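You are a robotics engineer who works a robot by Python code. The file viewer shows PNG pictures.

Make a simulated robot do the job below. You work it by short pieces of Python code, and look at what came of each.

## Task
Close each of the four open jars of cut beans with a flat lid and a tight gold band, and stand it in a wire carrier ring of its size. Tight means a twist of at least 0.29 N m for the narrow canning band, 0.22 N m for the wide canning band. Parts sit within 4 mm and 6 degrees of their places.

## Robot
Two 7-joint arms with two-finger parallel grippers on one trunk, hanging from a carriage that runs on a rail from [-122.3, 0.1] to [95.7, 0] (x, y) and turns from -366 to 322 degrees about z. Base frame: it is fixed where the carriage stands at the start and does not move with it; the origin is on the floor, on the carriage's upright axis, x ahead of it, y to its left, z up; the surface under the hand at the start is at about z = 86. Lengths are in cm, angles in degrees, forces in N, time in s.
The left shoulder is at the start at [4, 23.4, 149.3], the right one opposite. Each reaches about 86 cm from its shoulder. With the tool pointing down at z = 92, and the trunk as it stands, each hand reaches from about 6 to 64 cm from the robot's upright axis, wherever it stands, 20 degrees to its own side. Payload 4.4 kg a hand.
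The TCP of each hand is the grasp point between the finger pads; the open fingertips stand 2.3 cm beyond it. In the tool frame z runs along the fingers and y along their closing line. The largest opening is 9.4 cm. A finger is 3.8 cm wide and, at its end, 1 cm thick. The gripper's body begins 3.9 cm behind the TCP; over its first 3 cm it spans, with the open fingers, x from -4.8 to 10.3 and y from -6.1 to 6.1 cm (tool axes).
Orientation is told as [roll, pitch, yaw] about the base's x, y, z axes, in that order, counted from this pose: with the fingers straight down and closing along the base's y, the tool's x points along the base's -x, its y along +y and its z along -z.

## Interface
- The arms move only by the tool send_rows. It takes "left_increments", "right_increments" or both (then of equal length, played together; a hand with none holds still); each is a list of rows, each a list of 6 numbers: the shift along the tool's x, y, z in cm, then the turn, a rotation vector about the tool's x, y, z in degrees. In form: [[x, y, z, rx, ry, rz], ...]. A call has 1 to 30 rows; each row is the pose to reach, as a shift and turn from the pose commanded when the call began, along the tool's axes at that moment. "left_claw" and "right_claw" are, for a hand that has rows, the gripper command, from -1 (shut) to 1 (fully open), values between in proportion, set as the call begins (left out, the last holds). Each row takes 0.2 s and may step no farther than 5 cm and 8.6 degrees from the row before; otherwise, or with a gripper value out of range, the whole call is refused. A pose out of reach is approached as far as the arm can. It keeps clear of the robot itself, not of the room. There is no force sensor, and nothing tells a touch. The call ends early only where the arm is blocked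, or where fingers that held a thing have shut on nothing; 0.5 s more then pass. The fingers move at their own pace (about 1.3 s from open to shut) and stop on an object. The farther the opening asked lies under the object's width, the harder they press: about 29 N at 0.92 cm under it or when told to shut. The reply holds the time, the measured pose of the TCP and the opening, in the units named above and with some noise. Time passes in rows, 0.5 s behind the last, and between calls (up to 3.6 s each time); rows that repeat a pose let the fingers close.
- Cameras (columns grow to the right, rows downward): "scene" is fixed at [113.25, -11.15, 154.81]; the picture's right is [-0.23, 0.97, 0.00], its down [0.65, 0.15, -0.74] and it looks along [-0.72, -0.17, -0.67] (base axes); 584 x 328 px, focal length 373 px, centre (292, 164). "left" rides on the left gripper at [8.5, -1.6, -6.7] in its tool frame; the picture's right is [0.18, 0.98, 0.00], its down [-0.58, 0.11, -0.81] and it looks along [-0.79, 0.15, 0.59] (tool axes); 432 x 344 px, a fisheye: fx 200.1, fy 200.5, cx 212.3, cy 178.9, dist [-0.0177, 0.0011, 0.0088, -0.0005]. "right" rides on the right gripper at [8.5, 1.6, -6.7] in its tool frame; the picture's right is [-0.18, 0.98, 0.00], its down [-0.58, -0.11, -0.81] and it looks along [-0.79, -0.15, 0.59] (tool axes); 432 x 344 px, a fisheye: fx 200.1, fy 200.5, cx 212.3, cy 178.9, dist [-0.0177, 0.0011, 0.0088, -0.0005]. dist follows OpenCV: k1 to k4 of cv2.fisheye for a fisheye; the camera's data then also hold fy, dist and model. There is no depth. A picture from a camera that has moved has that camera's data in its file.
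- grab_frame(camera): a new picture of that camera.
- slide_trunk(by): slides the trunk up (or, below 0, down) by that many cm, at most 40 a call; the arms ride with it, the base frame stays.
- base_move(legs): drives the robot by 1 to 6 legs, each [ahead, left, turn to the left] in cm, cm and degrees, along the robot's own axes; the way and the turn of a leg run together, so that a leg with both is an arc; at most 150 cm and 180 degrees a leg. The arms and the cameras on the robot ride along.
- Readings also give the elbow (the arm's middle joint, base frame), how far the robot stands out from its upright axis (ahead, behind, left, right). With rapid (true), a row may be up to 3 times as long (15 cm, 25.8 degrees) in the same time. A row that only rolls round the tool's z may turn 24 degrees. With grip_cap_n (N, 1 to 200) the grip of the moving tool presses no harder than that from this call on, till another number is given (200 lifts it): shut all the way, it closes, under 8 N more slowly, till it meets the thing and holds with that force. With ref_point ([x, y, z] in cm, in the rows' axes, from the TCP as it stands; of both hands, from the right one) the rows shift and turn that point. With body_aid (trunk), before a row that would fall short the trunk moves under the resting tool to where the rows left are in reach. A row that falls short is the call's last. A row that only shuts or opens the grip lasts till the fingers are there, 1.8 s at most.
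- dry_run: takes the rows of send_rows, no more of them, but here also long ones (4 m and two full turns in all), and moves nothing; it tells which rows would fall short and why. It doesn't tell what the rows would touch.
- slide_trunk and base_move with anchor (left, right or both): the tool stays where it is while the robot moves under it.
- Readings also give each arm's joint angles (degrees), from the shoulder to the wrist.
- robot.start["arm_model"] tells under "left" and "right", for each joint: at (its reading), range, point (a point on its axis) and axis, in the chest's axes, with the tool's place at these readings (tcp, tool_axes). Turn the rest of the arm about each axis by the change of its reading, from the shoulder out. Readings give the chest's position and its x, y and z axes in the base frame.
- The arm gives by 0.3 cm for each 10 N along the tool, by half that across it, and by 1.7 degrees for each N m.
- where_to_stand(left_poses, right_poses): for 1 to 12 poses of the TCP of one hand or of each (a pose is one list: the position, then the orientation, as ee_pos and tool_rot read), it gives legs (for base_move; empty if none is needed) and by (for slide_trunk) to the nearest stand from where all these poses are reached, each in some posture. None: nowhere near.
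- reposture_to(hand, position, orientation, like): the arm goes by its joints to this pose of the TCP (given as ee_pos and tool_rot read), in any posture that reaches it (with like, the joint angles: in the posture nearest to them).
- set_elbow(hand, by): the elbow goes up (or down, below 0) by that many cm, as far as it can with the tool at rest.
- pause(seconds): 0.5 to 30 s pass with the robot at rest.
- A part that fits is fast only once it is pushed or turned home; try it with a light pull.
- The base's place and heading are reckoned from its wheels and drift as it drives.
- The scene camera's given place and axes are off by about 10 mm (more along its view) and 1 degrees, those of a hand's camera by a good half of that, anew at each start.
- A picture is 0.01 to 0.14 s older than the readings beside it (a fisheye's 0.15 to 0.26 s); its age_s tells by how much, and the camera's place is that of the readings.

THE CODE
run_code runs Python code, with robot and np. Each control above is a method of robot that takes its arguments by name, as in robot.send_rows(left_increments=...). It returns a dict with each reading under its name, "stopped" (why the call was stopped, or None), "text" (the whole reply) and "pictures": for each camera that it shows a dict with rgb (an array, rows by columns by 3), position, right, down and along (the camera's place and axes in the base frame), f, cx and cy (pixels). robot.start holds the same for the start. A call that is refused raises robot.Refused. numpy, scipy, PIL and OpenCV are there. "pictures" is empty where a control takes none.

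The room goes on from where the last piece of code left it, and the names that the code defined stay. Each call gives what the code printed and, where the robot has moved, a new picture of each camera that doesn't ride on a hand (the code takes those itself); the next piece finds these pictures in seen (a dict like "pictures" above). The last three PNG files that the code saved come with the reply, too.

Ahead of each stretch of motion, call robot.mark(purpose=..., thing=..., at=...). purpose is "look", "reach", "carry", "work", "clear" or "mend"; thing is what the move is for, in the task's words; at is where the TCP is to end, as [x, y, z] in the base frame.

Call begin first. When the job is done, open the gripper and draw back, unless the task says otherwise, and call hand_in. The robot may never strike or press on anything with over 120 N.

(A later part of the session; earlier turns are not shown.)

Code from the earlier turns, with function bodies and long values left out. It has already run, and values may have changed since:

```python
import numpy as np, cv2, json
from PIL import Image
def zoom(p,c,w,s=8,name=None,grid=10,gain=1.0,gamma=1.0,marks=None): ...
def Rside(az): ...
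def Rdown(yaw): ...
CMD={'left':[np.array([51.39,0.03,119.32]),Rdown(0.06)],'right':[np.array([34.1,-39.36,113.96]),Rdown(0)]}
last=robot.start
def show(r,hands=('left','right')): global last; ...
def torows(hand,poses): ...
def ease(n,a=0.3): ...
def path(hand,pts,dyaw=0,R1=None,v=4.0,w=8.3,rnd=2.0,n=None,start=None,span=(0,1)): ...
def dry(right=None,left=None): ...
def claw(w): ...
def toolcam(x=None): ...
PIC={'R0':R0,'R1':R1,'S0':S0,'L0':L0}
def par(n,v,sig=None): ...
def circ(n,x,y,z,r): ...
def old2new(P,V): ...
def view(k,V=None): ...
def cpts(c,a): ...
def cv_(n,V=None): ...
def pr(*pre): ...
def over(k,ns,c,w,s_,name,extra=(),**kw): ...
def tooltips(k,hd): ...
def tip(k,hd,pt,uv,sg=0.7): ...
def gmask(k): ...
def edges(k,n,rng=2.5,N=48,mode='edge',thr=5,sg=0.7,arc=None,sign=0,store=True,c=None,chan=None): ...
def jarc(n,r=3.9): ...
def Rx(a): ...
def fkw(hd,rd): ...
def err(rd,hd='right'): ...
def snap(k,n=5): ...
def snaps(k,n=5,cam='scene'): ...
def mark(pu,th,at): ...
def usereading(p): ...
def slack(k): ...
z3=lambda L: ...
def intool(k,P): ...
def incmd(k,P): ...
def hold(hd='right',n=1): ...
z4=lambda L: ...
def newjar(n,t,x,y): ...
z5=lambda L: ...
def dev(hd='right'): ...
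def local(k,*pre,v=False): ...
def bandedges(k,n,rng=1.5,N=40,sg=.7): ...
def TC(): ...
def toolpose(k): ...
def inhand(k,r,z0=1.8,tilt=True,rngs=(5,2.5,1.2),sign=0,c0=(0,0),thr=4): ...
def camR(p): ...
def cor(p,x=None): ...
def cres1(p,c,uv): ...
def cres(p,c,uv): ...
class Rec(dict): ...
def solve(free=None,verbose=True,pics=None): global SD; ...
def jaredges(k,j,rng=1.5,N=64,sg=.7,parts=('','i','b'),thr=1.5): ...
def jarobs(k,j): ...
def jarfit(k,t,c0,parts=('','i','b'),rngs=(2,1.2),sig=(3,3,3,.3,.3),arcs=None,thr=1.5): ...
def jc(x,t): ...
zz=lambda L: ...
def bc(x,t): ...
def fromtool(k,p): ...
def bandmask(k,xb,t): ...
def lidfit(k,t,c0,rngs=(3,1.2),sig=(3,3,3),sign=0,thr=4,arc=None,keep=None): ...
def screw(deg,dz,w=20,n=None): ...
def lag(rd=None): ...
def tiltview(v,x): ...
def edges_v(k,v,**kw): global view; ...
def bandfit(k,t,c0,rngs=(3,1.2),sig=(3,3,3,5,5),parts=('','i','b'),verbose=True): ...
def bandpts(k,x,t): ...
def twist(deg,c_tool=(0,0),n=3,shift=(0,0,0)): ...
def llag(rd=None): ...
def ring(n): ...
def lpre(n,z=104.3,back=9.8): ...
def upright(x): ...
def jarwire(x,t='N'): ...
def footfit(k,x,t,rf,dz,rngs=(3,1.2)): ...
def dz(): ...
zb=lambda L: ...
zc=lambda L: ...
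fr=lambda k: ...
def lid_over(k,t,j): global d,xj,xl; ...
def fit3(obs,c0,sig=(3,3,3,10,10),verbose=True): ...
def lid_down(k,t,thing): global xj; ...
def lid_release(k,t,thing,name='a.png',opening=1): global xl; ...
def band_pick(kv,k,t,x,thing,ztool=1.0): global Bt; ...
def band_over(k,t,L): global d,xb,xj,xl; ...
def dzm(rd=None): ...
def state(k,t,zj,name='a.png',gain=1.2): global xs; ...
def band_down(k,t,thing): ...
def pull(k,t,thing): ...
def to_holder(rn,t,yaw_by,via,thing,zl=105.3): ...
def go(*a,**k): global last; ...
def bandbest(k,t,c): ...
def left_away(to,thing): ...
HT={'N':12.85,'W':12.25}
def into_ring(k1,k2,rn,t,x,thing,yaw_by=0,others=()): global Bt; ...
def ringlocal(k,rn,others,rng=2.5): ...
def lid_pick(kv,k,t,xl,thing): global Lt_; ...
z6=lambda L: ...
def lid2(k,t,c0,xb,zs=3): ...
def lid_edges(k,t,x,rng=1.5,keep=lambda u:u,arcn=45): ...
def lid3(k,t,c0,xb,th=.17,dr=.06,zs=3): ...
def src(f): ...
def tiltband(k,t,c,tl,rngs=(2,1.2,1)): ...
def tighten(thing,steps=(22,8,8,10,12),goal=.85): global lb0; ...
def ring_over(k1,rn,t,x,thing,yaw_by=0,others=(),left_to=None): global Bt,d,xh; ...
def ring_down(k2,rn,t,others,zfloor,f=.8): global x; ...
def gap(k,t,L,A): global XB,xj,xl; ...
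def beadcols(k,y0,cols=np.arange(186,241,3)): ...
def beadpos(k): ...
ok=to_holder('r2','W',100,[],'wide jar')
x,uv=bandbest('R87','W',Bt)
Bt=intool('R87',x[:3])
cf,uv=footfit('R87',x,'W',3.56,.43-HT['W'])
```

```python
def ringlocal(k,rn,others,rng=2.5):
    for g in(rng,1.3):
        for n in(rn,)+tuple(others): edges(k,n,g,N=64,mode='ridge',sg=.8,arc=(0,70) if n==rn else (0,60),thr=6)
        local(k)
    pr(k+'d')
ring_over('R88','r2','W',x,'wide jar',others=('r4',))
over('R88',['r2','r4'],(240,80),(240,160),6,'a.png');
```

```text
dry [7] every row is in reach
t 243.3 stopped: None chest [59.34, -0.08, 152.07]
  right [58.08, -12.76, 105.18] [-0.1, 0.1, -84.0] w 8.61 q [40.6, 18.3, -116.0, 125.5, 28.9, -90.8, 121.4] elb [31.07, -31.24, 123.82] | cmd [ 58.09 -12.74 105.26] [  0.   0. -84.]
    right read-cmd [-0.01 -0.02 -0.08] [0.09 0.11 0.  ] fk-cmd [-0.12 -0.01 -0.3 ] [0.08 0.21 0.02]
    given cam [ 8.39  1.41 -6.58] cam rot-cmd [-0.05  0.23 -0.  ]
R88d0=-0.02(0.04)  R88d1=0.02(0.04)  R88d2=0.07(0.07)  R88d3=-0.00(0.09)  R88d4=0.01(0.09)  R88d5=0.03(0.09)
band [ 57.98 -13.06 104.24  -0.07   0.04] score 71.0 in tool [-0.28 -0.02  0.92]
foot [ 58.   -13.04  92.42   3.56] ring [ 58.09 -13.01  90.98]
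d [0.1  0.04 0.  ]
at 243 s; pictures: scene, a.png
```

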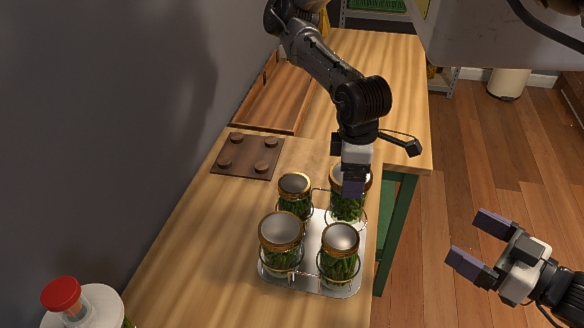

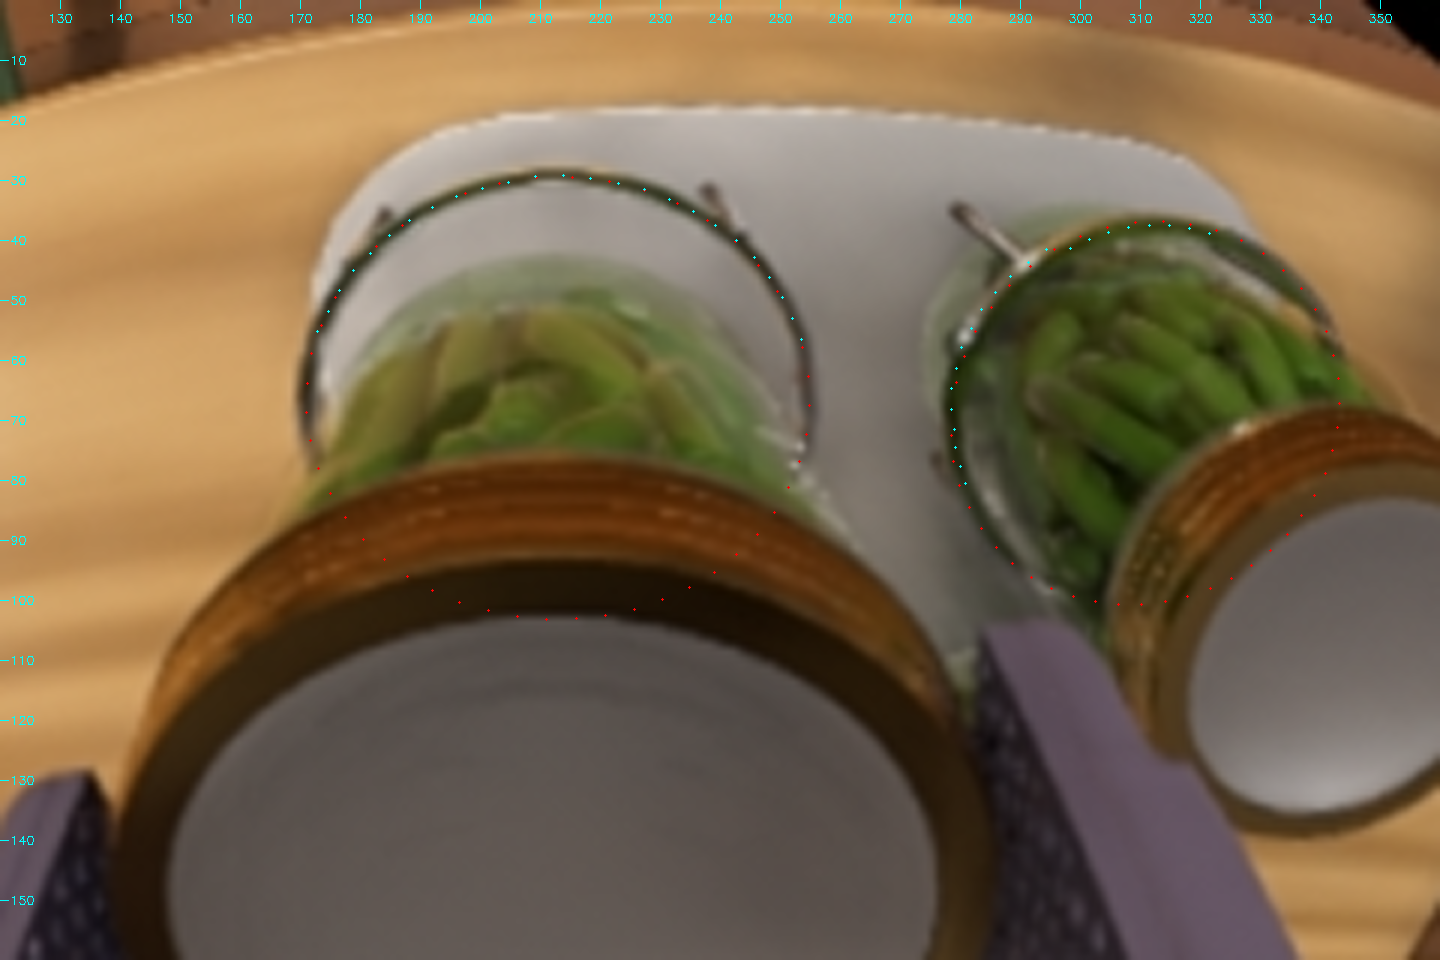

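```python
ring_down('R89','r2','W',('r4',),98.35,f=.7)
over('R89',['r2','r4'],(240,80),(240,160),6,'a.png');
```

```text
give -0.04326731602574796
t 246.1 stopped: None chest [59.33, -0.09, 152.09]
  right [58.04, -12.7, 99.14] [-0.1, 0.1, -84.0] w 8.61 q [37.9, 18.0, -118.3, 115.3, 25.6, -82.4, 118.8] elb [31.22, -29.93, 122.56] | cmd [ 58.16 -12.71  99.17] [  0.   0. -84.]
give 0.07591110362456277
    right read-cmd [-0.12  0.01 -0.03] [0.09 0.11 0.  ] fk-cmd [-0.2  -0.12 -0.2 ] [-0.    0.32  0.05]
    given cam [ 8.35  1.49 -6.6 ] cam rot-cmd [-0.07  0.22 -0.01]
R89d0=0.02(0.03)  R89d1=-0.11(0.03)  R89d2=0.05(0.05)  R89d3=-0.04(0.10)  R89d4=0.00(0.10)  R89d5=0.05(0.09)
band [ 58.03 -13.18  98.21  -0.01   0.11] score 71.8 in tool [-0.27 -0.02  0.91]
foot [ 57.98 -12.91  86.39   3.56] ring [ 58.09 -13.01  90.98]
at 246 s; pictures: scene, b.png, a.png
```

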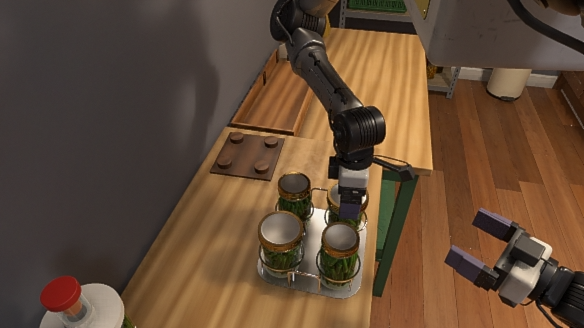

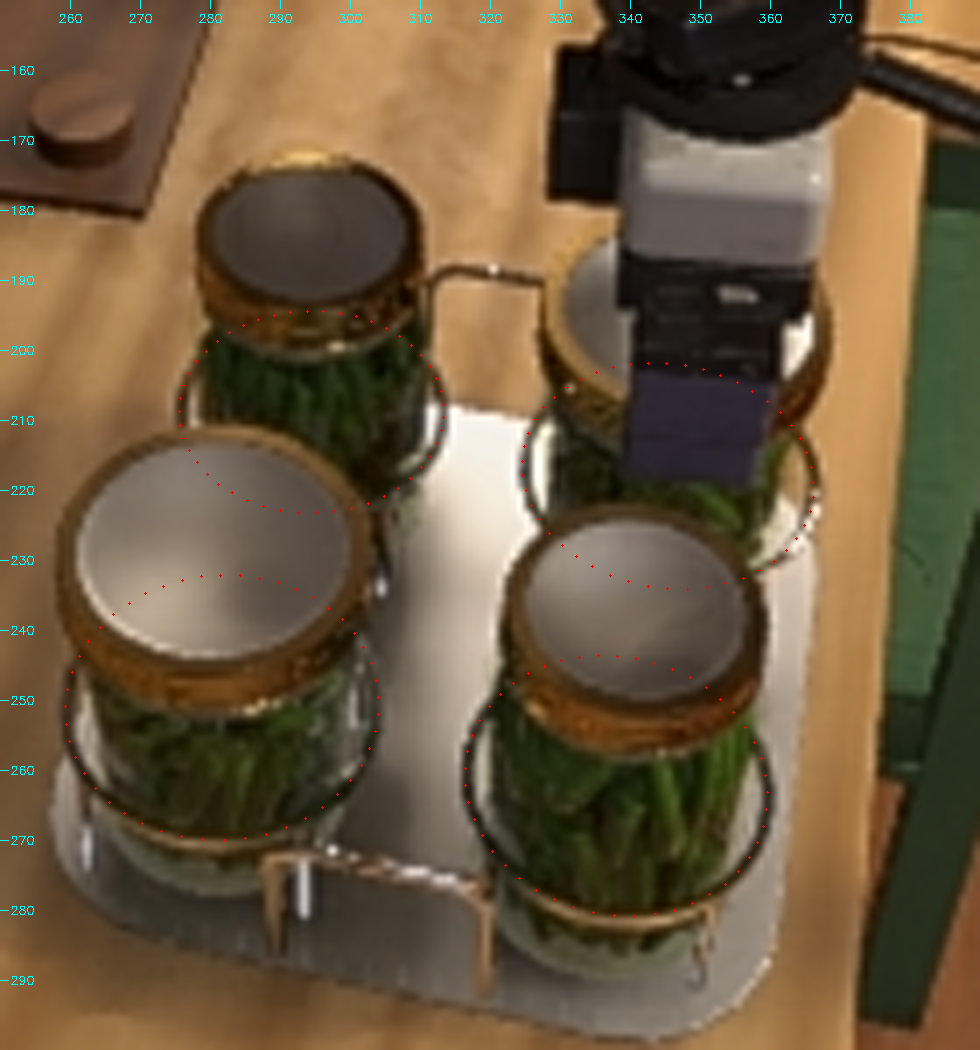

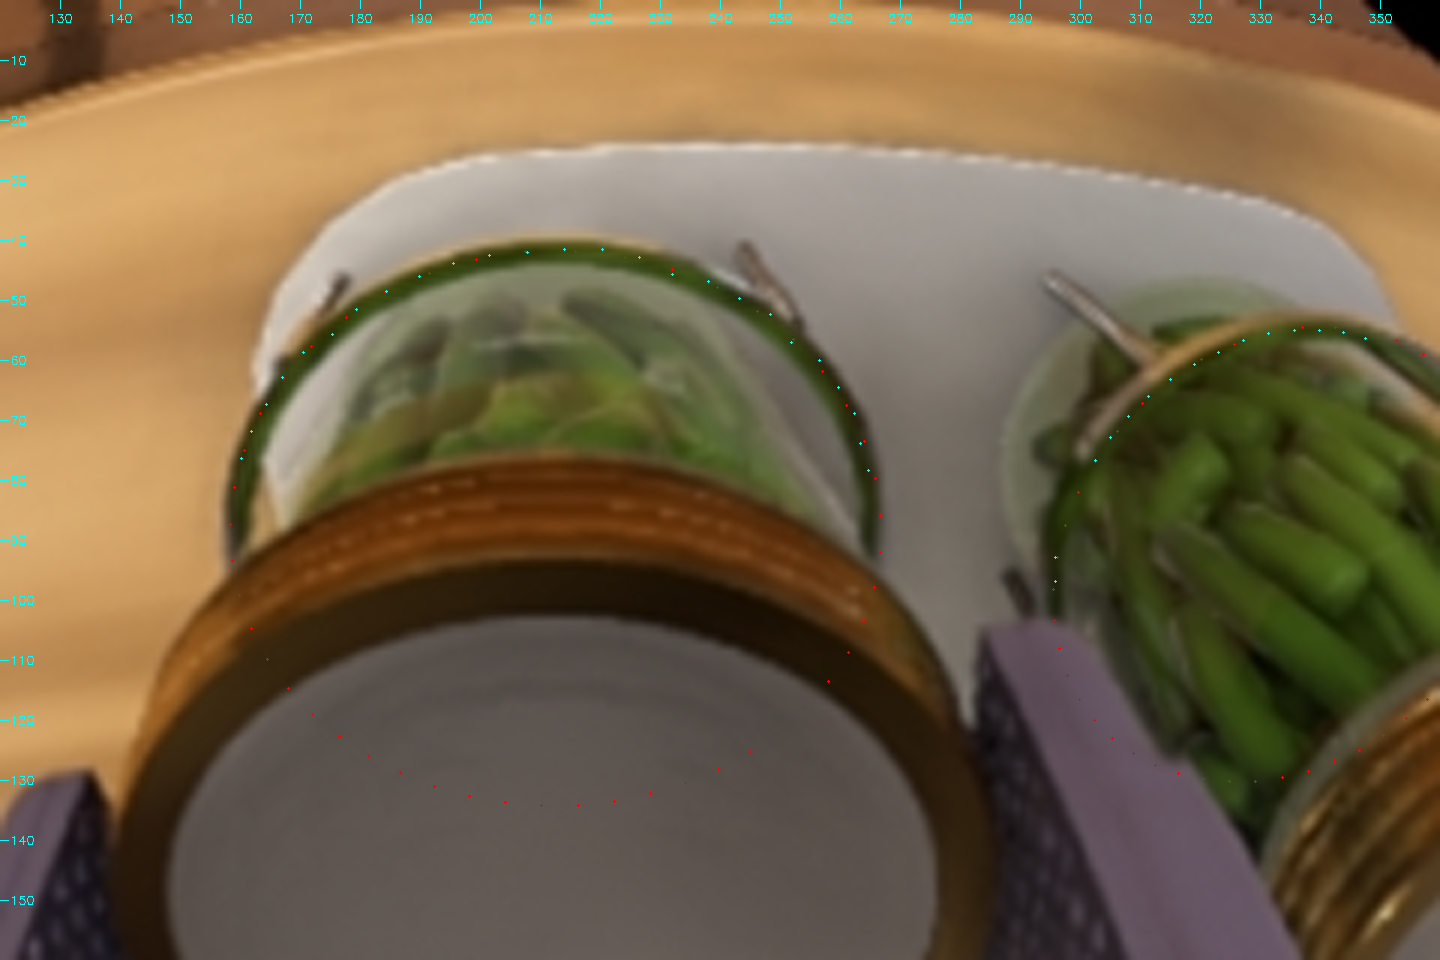

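```python
z1=dzm(); P0=CMD['right'][0].copy()
r=go(right=path('right',[P0+[.05,.1,-.2]],n=2)); g=dzm()-z1; print('give',g,dzm())
if dzm()>-.03:
    P0=CMD['right'][0].copy(); G=np.array([52,-22,118.]); mark('clear','wide jar',G)
    go(right=hold(),right_claw=1,quiet=True); print(last['right_gripper_width']); snap('R90')
    x,_=bandbest('R90','W',Bt)
    over('R90',[],(214,115),(220,180),5,'a.png',gain=1.2,extra=[(bandpts('R90',x,'W'),(255,0,0))]);
```

```text
t 246.7 stopped: None chest [59.33, -0.1, 152.1]
  right [58.04, -12.71, 99.13] [-0.1, 0.2, -84.0] w 8.61 q [37.8, 18.0, -118.2, 115.3, 25.6, -82.3, 118.7] elb [31.43, -29.98, 122.67] | cmd [ 58.21 -12.61  98.97] [  0.   0. -84.]
give 0.2053456847384325 0.09033169611772962
9.39
    right read-cmd [-0.21 -0.11 -0.12] [-0.33  0.27 -0.  ] fk-cmd [-0.18 -0.14 -0.26] [-0.27  0.12  0.1 ]
    given cam [ 8.31  1.57 -6.59] cam rot-cmd [-0.32  0.15 -0.03]
band [ 57.99 -13.14  98.17  -0.02   0.08] score 77.5 in tool [-0.33 -0.05  0.62]
at 248 s; pictures: scene, a.png
```

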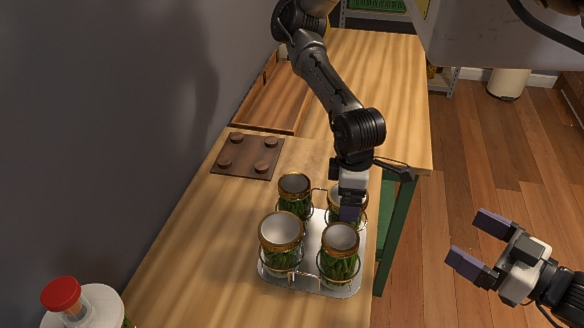

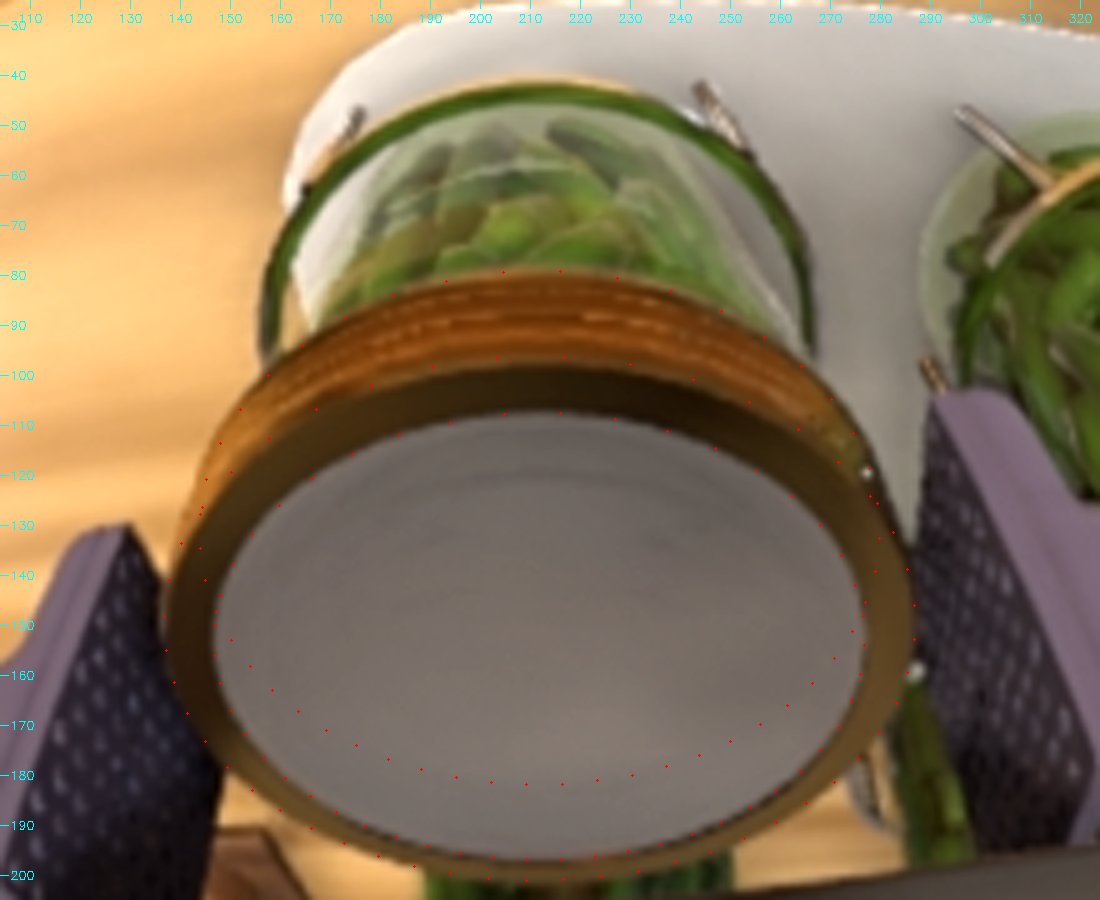

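```python
P0=CMD['right'][0].copy(); G=np.array([61.5,-15.5,114.5]); mark('clear','wide jar',G)
pp=path('right',[P0+[0,0,7],G],v=2.4,rnd=1.0); dry(right=pp); r=go(right=pp)
snap('R91'); snaps('S91'); snaps('L91',cam='left'); k='R91'
ringlocal(k,'r2',('r4',)); ex=[]
for rn,t,z in(('r1','N',99),('r2','W',98.25),('r3','W',98.25),('r4','N',99)):
    c=ring(rn); x,uv=bandfit(k,t,np.r_[c[:2],z],rngs=(2.5,1.5,1),sig=(3,3,.1,3,3),verbose=False); print(rn,t,'off',x[:2]-c[:2],'z',x[2].round(2),'tilt',x[3:],len(uv)); ex.append((bandpts(k,x,t),(255,0,0)))
over(k,[],(220,95),(240,190),6,'a.png',gain=1.1,extra=ex)
Image.fromarray(zoom(PIC['S91'],(315,232),(140,140),8,gain=1.3)).save('b.png')
Image.fromarray(zoom(PIC['L91'],(260,60),(260,120),6,gain=1.2)).save('c.png')
```

```text
dry [9] every row is in reach
t 249.7 stopped: None chest [59.34, -0.09, 152.12]
  right [61.38, -15.53, 114.41] [-0.3, -0.3, -84.0] w 9.39 q [46.3, 13.4, -105.7, 133.5, 41.7, -102.3, 123.5] elb [35.27, -34.41, 125.95] | cmd [ 61.5 -15.5 114.5] [  0.   0. -84.]
    right read-cmd [-0.12 -0.03 -0.09] [-0.33  0.27 -0.  ] fk-cmd [-0.23  0.01 -0.31] [-0.28  0.09  0.11]
    given cam [ 8.48  1.43 -6.55] cam rot-cmd [-0.43  0.07  0.06]
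R91d0=-0.06(0.05)  R91d1=0.07(0.05)  R91d2=-0.04(0.09)  R91d3=0.04(0.09)  R91d4=0.03(0.09)  R91d5=0.02(0.09)
r1 N off [-0.06  0.02] z 99.06 tilt [ 0.11 -0.01] 116
r2 W off [-0.08 -0.08] z 98.38 tilt [ 1.33 -0.98] 122
r3 W off [ 0.08 -0.09] z 98.19 tilt [ 0.13 -0.56] 81
r4 N off [-0.   -0.04] z 99.11 tilt [ 0.26 -0.35] 117
at 250 s; pictures: scene, a.png, b.png, c.png
```

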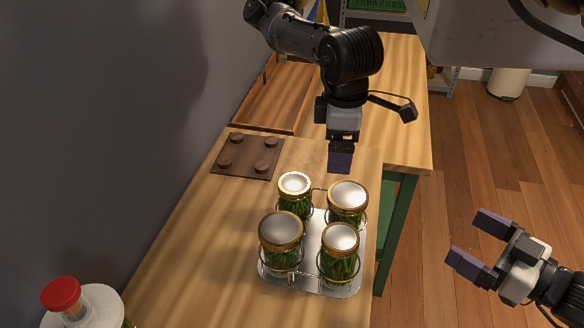

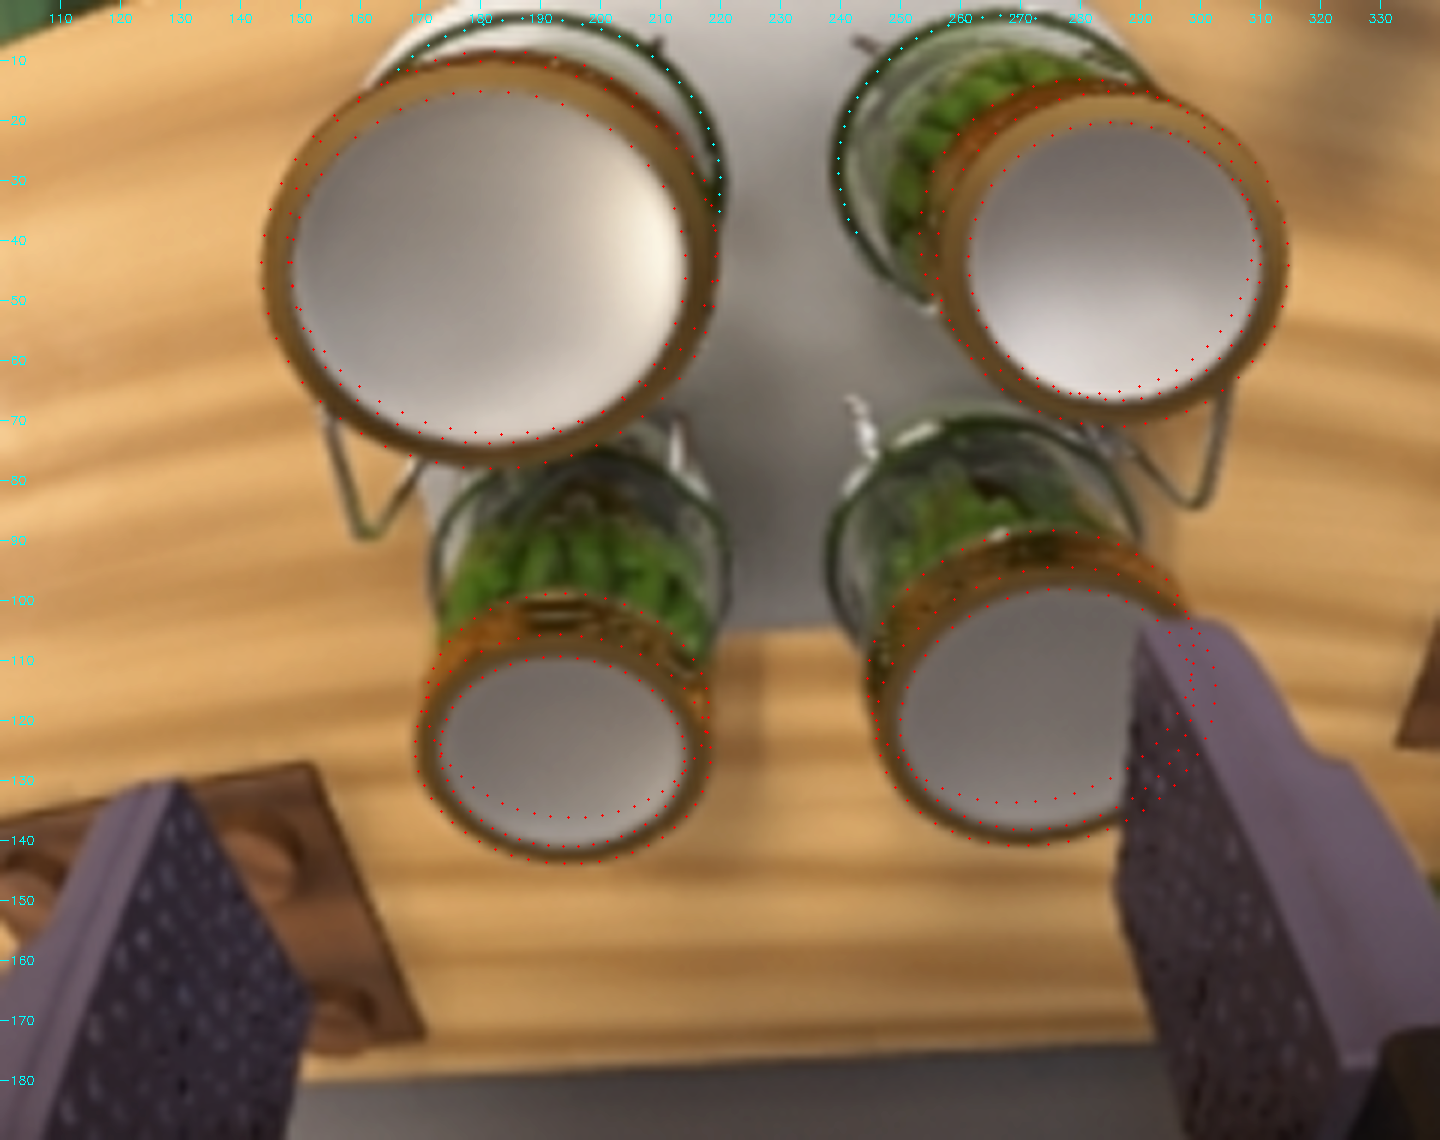

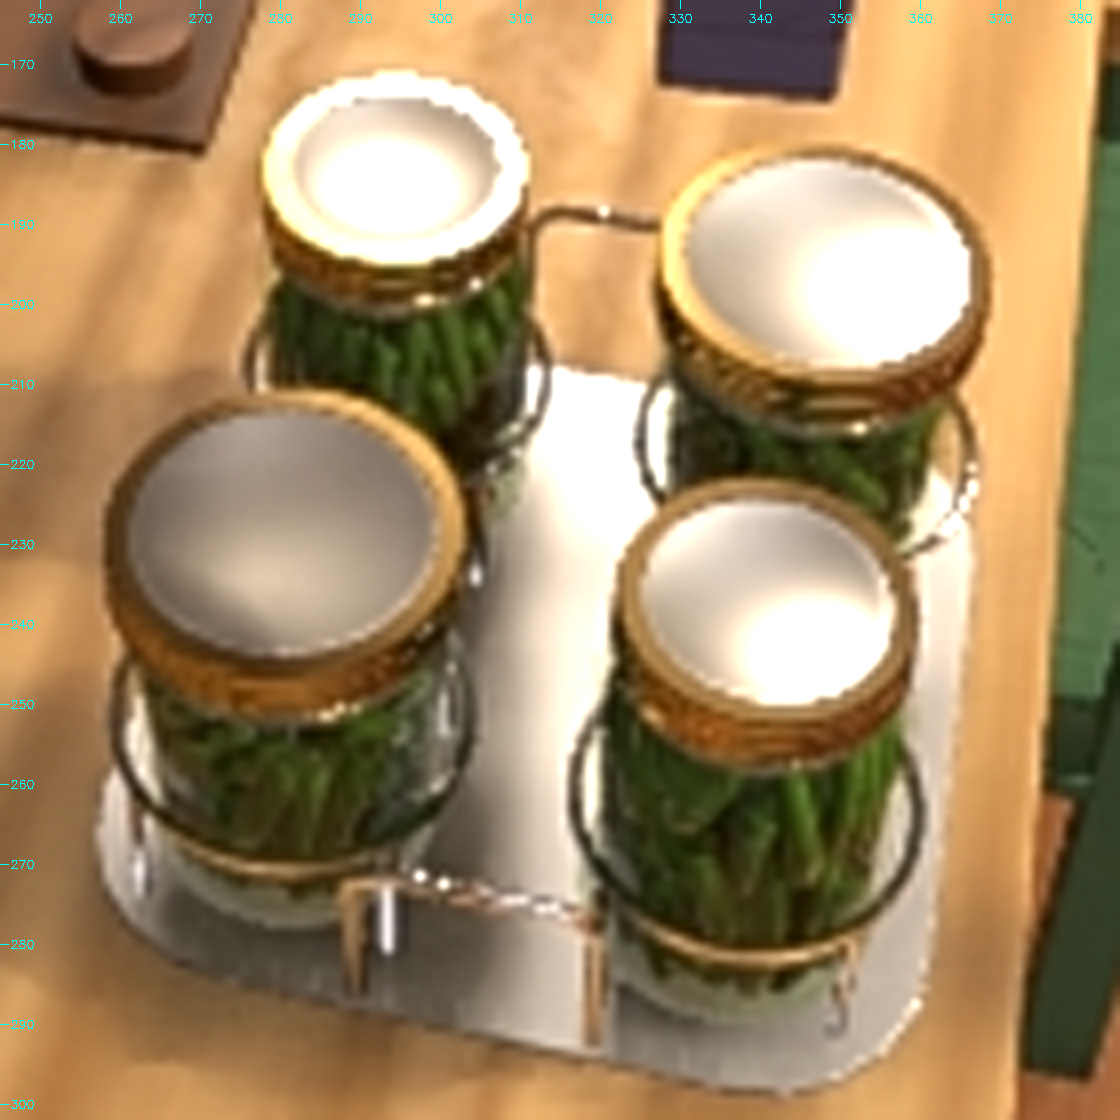

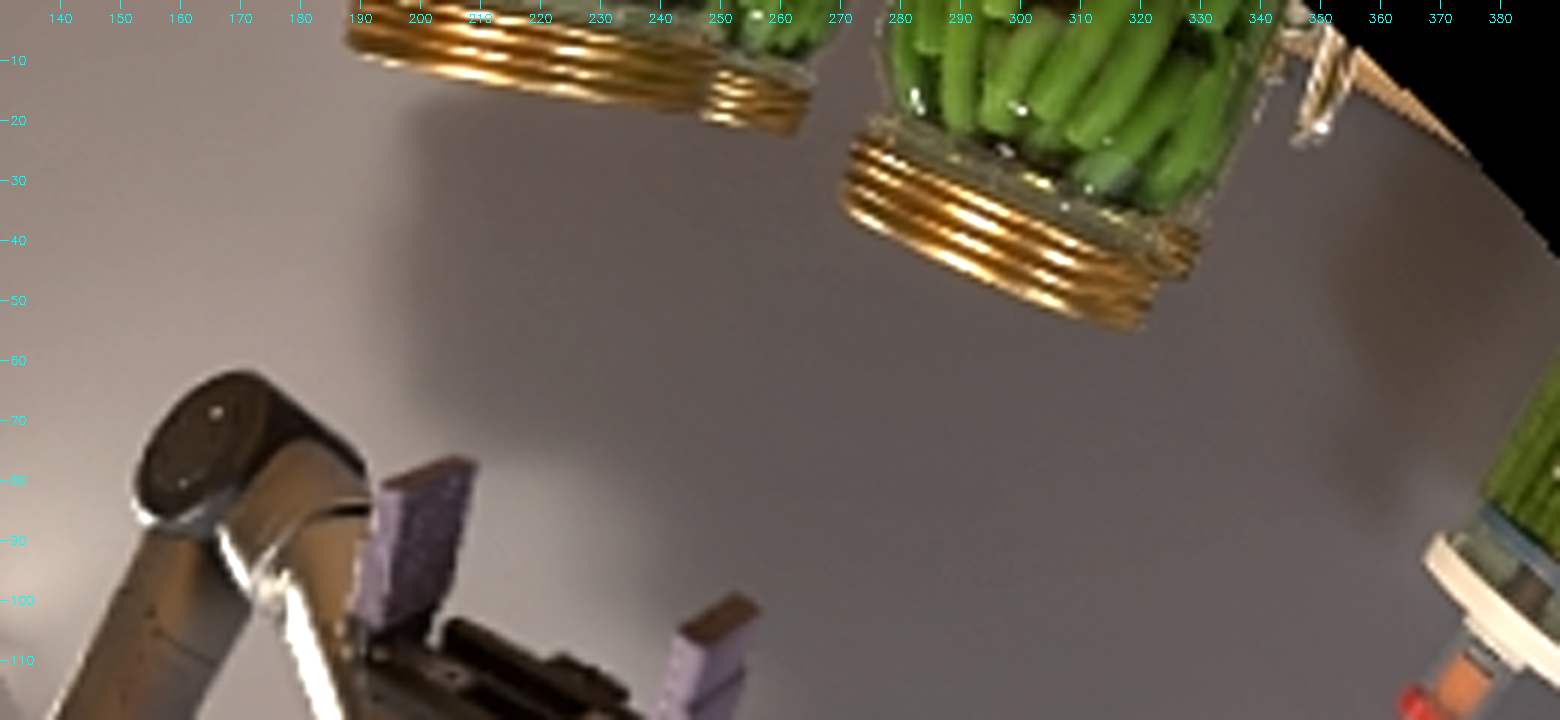

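Request:
hand_in()

```text
Handed in.
```

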